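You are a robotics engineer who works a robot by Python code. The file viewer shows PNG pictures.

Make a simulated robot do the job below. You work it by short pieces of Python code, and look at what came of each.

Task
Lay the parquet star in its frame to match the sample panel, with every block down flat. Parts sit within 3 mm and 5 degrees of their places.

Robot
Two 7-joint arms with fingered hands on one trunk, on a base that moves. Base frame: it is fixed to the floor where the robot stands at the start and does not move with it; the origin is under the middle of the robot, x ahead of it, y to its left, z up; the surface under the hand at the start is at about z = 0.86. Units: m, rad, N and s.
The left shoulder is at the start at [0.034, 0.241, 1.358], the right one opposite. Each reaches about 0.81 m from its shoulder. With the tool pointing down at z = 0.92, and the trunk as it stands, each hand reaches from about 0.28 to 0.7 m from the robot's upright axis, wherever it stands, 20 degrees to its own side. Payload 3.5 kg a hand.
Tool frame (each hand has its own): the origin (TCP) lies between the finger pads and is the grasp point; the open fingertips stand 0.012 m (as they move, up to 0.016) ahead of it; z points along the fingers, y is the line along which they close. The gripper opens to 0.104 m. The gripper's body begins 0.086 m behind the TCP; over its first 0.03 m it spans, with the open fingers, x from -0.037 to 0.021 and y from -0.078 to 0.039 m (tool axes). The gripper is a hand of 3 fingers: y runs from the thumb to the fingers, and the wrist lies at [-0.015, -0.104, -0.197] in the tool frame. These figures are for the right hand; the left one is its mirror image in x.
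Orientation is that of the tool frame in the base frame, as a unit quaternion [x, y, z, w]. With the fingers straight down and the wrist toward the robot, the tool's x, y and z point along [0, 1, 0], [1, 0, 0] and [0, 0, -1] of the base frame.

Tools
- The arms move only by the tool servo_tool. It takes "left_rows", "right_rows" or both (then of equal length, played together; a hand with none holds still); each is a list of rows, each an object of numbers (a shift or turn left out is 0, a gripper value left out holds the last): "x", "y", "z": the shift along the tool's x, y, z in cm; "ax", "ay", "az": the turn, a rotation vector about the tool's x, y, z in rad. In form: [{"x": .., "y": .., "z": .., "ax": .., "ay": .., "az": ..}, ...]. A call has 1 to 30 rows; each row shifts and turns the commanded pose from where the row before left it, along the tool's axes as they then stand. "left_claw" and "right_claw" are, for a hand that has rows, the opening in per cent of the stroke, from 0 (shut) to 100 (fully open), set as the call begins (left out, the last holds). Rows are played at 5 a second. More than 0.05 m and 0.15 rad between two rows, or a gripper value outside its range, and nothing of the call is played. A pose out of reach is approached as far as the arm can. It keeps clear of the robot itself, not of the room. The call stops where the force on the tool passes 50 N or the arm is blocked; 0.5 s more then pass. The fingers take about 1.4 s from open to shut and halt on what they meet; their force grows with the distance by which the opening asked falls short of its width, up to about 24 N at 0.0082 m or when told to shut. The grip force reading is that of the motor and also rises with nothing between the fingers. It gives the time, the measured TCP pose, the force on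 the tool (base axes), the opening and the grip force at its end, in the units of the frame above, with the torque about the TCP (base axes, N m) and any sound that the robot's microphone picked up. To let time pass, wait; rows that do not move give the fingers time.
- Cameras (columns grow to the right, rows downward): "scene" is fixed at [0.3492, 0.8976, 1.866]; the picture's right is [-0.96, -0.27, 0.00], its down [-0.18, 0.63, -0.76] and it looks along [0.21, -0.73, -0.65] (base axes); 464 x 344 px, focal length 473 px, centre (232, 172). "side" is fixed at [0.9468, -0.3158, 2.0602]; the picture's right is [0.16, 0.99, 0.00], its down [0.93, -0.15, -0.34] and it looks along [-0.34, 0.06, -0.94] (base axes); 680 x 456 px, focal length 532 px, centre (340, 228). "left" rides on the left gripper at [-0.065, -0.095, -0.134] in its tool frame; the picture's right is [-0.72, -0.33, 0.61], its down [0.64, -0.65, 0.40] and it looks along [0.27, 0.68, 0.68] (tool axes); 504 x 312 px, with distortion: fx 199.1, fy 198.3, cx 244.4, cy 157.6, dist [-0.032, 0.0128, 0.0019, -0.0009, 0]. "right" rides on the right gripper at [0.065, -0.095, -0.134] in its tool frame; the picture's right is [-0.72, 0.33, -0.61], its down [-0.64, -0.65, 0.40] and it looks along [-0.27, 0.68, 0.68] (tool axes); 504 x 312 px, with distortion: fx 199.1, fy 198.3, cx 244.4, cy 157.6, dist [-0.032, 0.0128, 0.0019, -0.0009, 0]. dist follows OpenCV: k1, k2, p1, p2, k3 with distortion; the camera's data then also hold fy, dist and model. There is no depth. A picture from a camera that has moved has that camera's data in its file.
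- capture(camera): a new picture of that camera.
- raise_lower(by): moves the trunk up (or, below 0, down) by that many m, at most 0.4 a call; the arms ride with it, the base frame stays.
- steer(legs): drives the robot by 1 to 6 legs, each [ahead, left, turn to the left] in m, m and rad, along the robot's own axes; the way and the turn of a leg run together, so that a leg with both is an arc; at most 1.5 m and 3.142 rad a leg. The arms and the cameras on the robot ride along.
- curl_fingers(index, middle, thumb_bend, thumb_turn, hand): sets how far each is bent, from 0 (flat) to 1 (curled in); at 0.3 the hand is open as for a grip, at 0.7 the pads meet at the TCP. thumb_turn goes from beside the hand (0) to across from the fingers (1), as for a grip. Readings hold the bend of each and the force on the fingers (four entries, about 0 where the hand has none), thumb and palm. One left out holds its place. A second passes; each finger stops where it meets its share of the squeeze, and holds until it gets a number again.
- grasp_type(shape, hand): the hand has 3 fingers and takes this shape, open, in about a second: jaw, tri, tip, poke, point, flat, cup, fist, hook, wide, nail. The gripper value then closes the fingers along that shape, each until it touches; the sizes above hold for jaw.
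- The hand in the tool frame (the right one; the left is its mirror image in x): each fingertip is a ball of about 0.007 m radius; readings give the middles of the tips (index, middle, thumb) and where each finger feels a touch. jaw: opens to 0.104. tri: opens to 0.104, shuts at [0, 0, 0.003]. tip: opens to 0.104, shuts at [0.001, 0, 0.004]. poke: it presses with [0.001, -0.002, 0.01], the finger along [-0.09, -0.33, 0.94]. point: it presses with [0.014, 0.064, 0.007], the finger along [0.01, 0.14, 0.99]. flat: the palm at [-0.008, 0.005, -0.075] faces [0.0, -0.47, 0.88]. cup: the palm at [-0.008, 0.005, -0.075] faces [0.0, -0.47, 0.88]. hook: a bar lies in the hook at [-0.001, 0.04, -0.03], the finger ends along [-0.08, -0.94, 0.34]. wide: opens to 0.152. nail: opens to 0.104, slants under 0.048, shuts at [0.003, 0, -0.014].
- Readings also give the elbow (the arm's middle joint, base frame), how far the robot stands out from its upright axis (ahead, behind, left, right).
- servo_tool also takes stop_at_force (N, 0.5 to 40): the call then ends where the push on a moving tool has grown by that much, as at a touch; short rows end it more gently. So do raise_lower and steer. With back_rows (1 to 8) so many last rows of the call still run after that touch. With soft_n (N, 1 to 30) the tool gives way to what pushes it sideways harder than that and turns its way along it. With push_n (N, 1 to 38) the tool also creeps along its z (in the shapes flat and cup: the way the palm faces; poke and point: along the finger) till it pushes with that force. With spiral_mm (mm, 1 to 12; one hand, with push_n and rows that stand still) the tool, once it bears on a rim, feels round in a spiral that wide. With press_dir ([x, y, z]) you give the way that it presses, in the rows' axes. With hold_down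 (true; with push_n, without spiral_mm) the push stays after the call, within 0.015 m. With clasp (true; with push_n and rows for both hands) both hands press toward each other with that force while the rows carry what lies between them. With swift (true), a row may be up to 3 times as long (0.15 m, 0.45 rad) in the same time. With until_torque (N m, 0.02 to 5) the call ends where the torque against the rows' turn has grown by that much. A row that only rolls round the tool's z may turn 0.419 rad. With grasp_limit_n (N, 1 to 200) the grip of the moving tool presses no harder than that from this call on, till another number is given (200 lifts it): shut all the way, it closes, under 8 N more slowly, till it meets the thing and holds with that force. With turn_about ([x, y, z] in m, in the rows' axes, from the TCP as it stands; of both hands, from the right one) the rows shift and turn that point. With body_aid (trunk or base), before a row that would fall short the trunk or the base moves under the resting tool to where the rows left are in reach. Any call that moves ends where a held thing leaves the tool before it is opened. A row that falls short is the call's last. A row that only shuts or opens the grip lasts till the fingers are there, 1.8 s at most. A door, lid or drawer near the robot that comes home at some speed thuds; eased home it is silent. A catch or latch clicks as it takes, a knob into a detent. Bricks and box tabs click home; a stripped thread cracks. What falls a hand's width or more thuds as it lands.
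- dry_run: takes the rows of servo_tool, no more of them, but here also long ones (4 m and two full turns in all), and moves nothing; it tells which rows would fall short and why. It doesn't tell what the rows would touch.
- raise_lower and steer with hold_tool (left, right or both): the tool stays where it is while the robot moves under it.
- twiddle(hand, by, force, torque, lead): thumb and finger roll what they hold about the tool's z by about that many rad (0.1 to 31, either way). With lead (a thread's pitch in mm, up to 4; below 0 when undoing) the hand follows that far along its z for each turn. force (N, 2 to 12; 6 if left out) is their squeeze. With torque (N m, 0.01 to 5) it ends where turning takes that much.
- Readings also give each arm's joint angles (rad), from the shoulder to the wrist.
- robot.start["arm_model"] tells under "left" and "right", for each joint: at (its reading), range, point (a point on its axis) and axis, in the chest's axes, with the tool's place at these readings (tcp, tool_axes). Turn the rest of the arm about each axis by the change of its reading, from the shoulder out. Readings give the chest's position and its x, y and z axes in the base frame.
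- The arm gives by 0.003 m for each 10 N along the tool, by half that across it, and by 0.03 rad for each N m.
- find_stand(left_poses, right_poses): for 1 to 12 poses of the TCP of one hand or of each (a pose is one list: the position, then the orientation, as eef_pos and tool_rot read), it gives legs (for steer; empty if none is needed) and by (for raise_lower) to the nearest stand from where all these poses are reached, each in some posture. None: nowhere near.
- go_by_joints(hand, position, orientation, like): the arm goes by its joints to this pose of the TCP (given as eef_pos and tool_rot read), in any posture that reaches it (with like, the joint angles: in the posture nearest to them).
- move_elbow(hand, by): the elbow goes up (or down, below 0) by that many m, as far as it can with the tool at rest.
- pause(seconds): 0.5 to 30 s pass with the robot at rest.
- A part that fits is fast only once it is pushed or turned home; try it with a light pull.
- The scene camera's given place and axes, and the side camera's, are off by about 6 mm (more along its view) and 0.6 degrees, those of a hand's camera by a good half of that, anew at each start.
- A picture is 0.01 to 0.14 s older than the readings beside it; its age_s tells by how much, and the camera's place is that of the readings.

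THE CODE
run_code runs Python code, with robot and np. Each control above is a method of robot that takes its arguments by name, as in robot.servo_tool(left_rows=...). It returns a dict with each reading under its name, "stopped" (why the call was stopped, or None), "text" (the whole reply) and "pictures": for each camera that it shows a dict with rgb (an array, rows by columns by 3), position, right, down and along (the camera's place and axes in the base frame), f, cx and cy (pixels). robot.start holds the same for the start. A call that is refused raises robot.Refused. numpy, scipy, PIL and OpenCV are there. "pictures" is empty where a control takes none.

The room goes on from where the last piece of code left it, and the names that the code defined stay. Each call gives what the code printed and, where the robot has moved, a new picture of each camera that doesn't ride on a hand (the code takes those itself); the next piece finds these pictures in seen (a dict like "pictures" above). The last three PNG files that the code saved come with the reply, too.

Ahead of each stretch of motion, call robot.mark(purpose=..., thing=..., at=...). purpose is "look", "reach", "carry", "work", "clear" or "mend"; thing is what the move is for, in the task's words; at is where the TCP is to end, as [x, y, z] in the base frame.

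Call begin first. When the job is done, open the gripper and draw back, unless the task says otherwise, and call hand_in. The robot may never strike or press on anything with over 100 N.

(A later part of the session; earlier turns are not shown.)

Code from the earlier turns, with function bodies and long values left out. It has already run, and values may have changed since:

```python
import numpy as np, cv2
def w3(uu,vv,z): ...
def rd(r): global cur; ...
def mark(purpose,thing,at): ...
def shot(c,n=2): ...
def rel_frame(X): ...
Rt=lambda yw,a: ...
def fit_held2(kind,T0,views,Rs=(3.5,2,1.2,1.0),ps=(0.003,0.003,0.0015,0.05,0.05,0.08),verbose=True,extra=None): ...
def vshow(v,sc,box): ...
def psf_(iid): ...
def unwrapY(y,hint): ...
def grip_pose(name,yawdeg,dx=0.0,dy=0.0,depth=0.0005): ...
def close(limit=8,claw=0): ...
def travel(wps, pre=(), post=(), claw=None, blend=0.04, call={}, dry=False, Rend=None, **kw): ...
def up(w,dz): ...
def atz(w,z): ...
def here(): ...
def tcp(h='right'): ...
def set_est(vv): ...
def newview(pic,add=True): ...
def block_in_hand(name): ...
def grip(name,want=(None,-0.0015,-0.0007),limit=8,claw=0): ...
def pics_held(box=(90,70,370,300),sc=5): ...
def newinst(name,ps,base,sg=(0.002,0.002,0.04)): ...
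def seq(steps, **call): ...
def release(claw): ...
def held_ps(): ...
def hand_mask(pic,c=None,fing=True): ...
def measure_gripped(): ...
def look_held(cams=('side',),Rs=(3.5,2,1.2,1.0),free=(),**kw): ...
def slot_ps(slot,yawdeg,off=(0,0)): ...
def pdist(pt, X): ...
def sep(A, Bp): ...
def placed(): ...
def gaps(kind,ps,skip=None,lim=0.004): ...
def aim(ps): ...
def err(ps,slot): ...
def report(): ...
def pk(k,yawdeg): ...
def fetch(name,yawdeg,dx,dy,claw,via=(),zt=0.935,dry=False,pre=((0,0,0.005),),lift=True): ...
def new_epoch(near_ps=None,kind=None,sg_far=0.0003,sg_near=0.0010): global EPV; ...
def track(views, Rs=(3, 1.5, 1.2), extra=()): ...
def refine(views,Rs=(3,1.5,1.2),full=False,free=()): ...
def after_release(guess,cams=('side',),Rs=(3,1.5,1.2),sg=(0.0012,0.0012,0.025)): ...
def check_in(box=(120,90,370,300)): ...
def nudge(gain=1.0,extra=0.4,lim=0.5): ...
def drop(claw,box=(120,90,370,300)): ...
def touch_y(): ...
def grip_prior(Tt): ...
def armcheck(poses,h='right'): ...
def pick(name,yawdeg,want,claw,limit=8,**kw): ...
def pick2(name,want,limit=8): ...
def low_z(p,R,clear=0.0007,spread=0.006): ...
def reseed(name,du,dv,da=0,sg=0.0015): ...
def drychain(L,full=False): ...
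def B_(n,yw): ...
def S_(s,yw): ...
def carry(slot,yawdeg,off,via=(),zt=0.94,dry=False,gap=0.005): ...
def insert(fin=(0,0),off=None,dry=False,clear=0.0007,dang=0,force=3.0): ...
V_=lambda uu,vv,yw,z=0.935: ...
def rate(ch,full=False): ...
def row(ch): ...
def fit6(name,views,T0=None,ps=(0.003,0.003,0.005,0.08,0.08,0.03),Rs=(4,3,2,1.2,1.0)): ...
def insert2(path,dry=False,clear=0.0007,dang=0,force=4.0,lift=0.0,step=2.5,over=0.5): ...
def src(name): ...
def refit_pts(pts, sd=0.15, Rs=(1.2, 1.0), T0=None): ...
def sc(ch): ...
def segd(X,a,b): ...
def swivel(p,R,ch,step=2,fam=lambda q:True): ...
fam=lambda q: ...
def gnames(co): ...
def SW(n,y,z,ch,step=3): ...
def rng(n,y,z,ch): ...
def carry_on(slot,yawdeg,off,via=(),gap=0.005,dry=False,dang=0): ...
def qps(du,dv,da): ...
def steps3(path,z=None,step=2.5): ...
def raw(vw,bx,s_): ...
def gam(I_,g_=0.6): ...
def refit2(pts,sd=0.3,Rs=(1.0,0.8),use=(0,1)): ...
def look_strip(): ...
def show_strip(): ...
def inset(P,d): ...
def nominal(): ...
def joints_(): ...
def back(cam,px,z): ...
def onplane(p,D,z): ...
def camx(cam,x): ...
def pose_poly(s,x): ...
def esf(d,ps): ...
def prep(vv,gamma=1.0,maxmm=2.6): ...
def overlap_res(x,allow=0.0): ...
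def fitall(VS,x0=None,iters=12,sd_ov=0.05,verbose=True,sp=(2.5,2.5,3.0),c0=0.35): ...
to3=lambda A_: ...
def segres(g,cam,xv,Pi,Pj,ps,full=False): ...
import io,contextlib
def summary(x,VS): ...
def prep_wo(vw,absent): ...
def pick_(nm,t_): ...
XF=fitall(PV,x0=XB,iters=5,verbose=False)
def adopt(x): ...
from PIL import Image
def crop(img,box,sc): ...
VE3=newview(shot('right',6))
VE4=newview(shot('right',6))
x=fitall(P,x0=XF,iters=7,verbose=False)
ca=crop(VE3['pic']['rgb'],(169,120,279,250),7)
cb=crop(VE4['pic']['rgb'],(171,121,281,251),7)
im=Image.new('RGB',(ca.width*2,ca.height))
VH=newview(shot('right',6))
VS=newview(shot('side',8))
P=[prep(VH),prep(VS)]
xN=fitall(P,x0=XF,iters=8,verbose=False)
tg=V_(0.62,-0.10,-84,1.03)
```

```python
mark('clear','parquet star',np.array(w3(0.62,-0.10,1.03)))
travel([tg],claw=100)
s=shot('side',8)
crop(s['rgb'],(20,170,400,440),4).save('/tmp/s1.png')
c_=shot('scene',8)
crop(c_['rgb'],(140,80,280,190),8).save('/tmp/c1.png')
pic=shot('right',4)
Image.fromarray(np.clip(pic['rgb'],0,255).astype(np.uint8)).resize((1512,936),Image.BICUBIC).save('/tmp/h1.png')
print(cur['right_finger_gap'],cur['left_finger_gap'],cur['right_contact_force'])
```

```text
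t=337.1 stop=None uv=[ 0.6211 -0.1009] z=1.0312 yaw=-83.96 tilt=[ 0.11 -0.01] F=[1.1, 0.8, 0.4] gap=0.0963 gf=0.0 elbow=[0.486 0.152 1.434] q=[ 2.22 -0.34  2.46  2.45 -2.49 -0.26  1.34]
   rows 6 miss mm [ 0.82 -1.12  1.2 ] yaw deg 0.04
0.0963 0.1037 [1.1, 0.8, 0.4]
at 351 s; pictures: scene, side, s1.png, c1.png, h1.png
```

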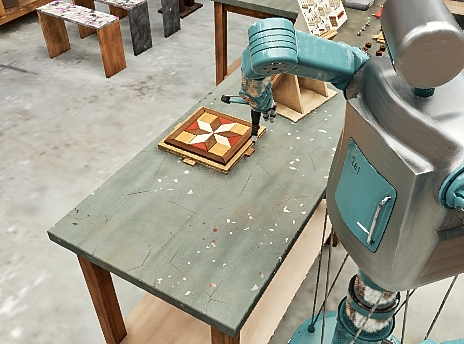

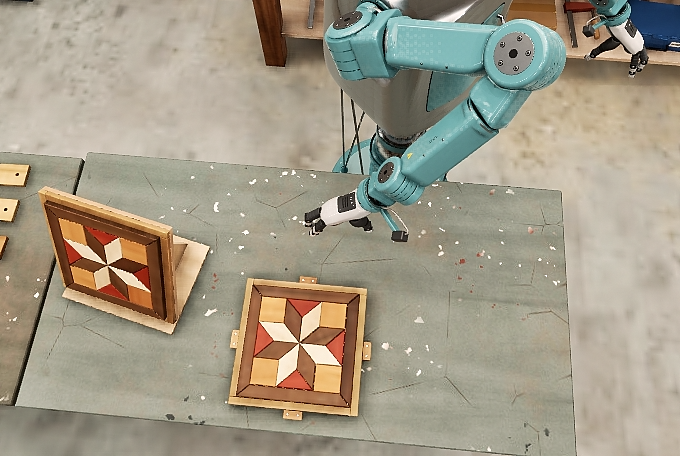

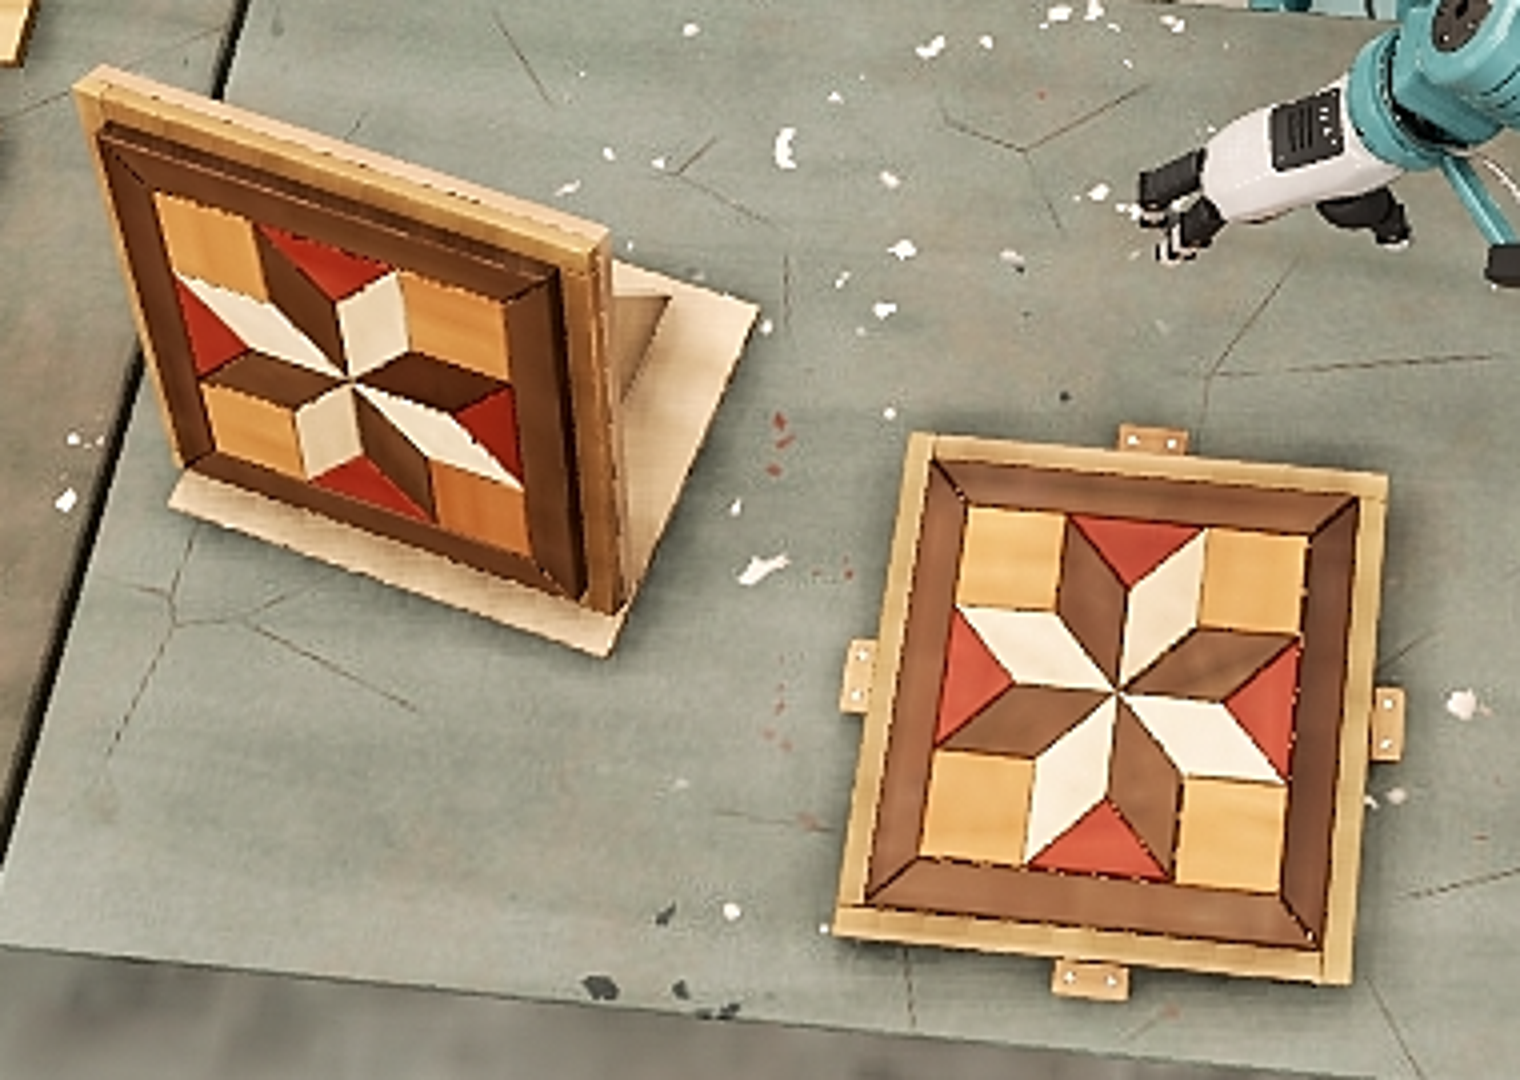

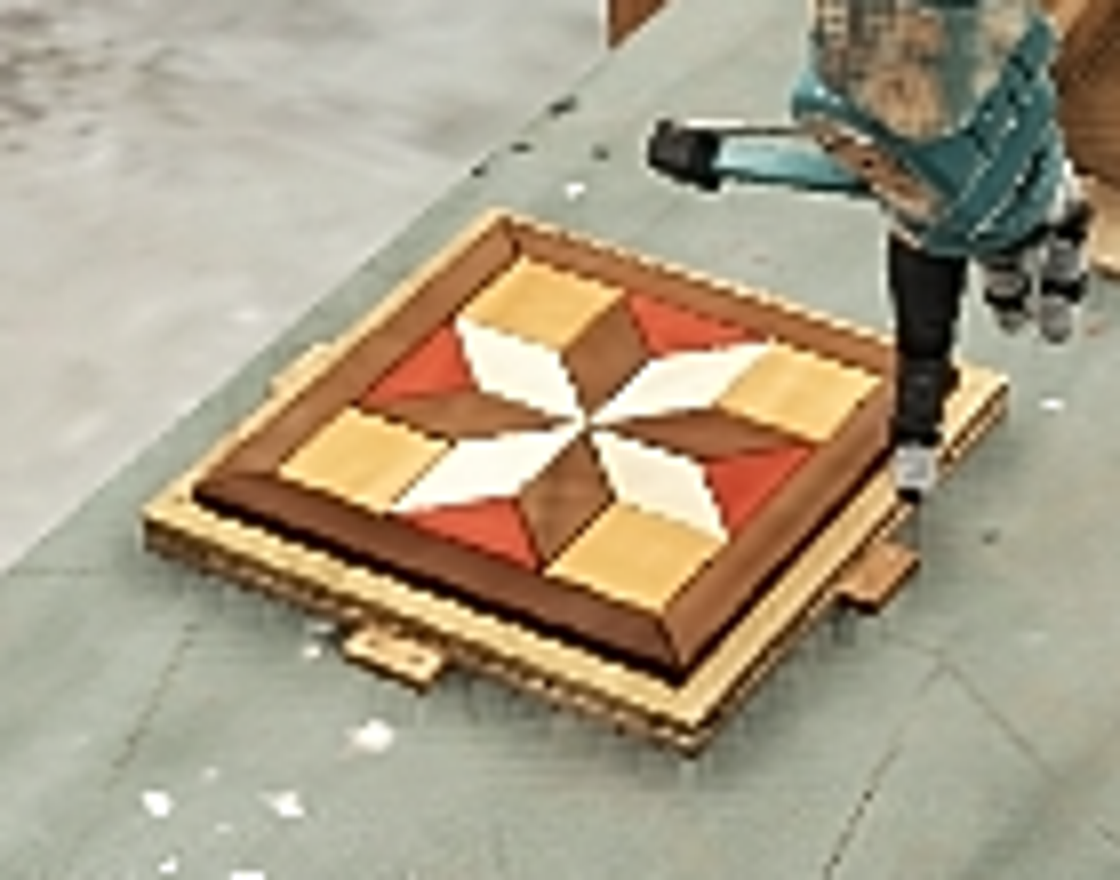

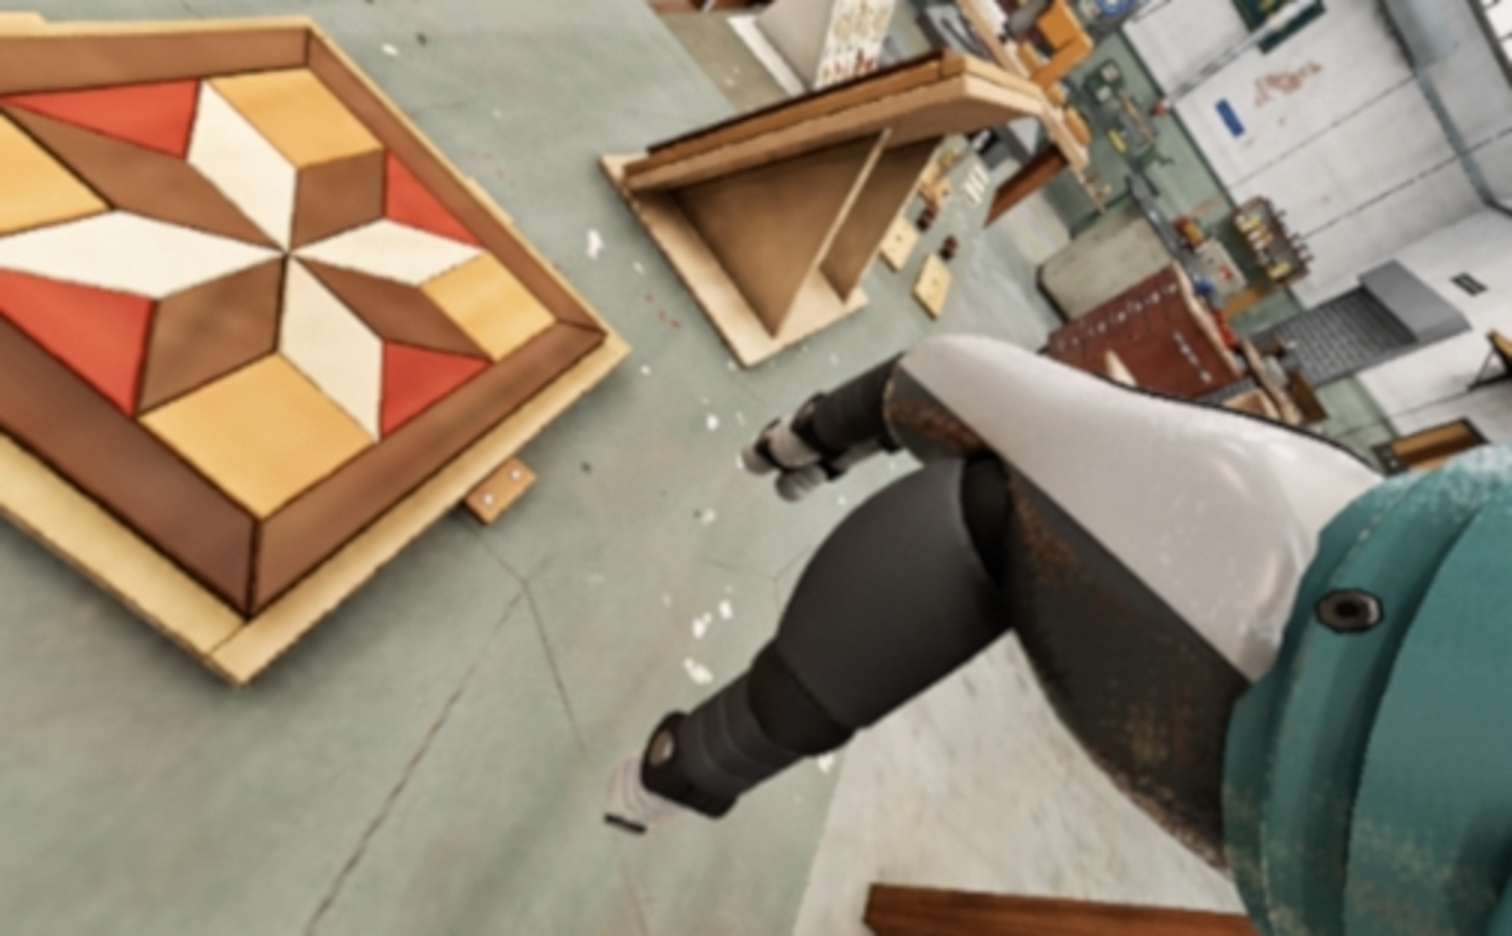

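```python
print({k:cur[k] for k in cur if k not in ('text','pictures') and not k.startswith('left_')})
r1=robot.capture(camera='side'); r2=robot.capture(camera='side')
print(r1['text'][-600:])
print(r1.get('time'),r2.get('time'),r1.get('right_elbow'),r2.get('right_elbow'),r2.get('right_eef_pos'),r2.get('right_contact_force'))
a=r1['pictures']['side']['rgb'].astype(float); b=s['rgb'].astype(float)
d=cv2.GaussianBlur(np.abs(a/a.mean()-b/b.mean()).mean(2),(0,0),1.5); print(d.max(),np.unravel_index(d.argmax(),d.shape))
```

```text
{'stopped': None, 'time': 337.1, 'right_eef_pos': [0.5754, -0.2546, 1.0312], 'right_tool_rot': [0.997, -0.075, 0.0, -0.001], 'right_contact_force': [1.1, 0.8, 0.4], 'right_torque': [0.01, 0.02, -0.02], 'right_finger_gap': 0.0963, 'right_grasp_force': 0.0, 'right_shape': 'jaw', 'right_bend': [0.31, 0.3, 0.35, 0.97], 'right_finger forces': [0.1, 0.0, 0.0, 0.1, 0.0, 0.1], 'right_fingertips': [[0.006, 0.0567, 0.0026], [-0.011, 0.059, 0.0045], [-0.0004, -0.0596, 0.0005]], 'right_joint angles': [2.217, -0.34, 2.459, 2.454, -2.492, -0.258, 1.34], 'right_elbow': [0.509, 0.0246, 1.4342], "right joints allow a turn about the tool's z of": [3.142, 0.0], 'trunk travel left (down, up)': [-0.391, 0.363], 'robot x, y, heading': [0.1702, -0.0041, 0.571], 'stands out': [0.38, 0.24, 0.468, 0.488], 'chest position': [0.1912, 0.0088, 1.2973], 'chest axes': [[0.8396, 0.5392, -0.0662], [-0.5404, 0.8414, 0.0001], [0.0558, 0.0357, 0.9978]]}
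taken
None None None None None None
0.06420104856727418 (np.int64(33), np.int64(640))
at 354 s; pictures: none, as the robot has not moved
```

Request:
hand_in()

```text
Handed in.
```

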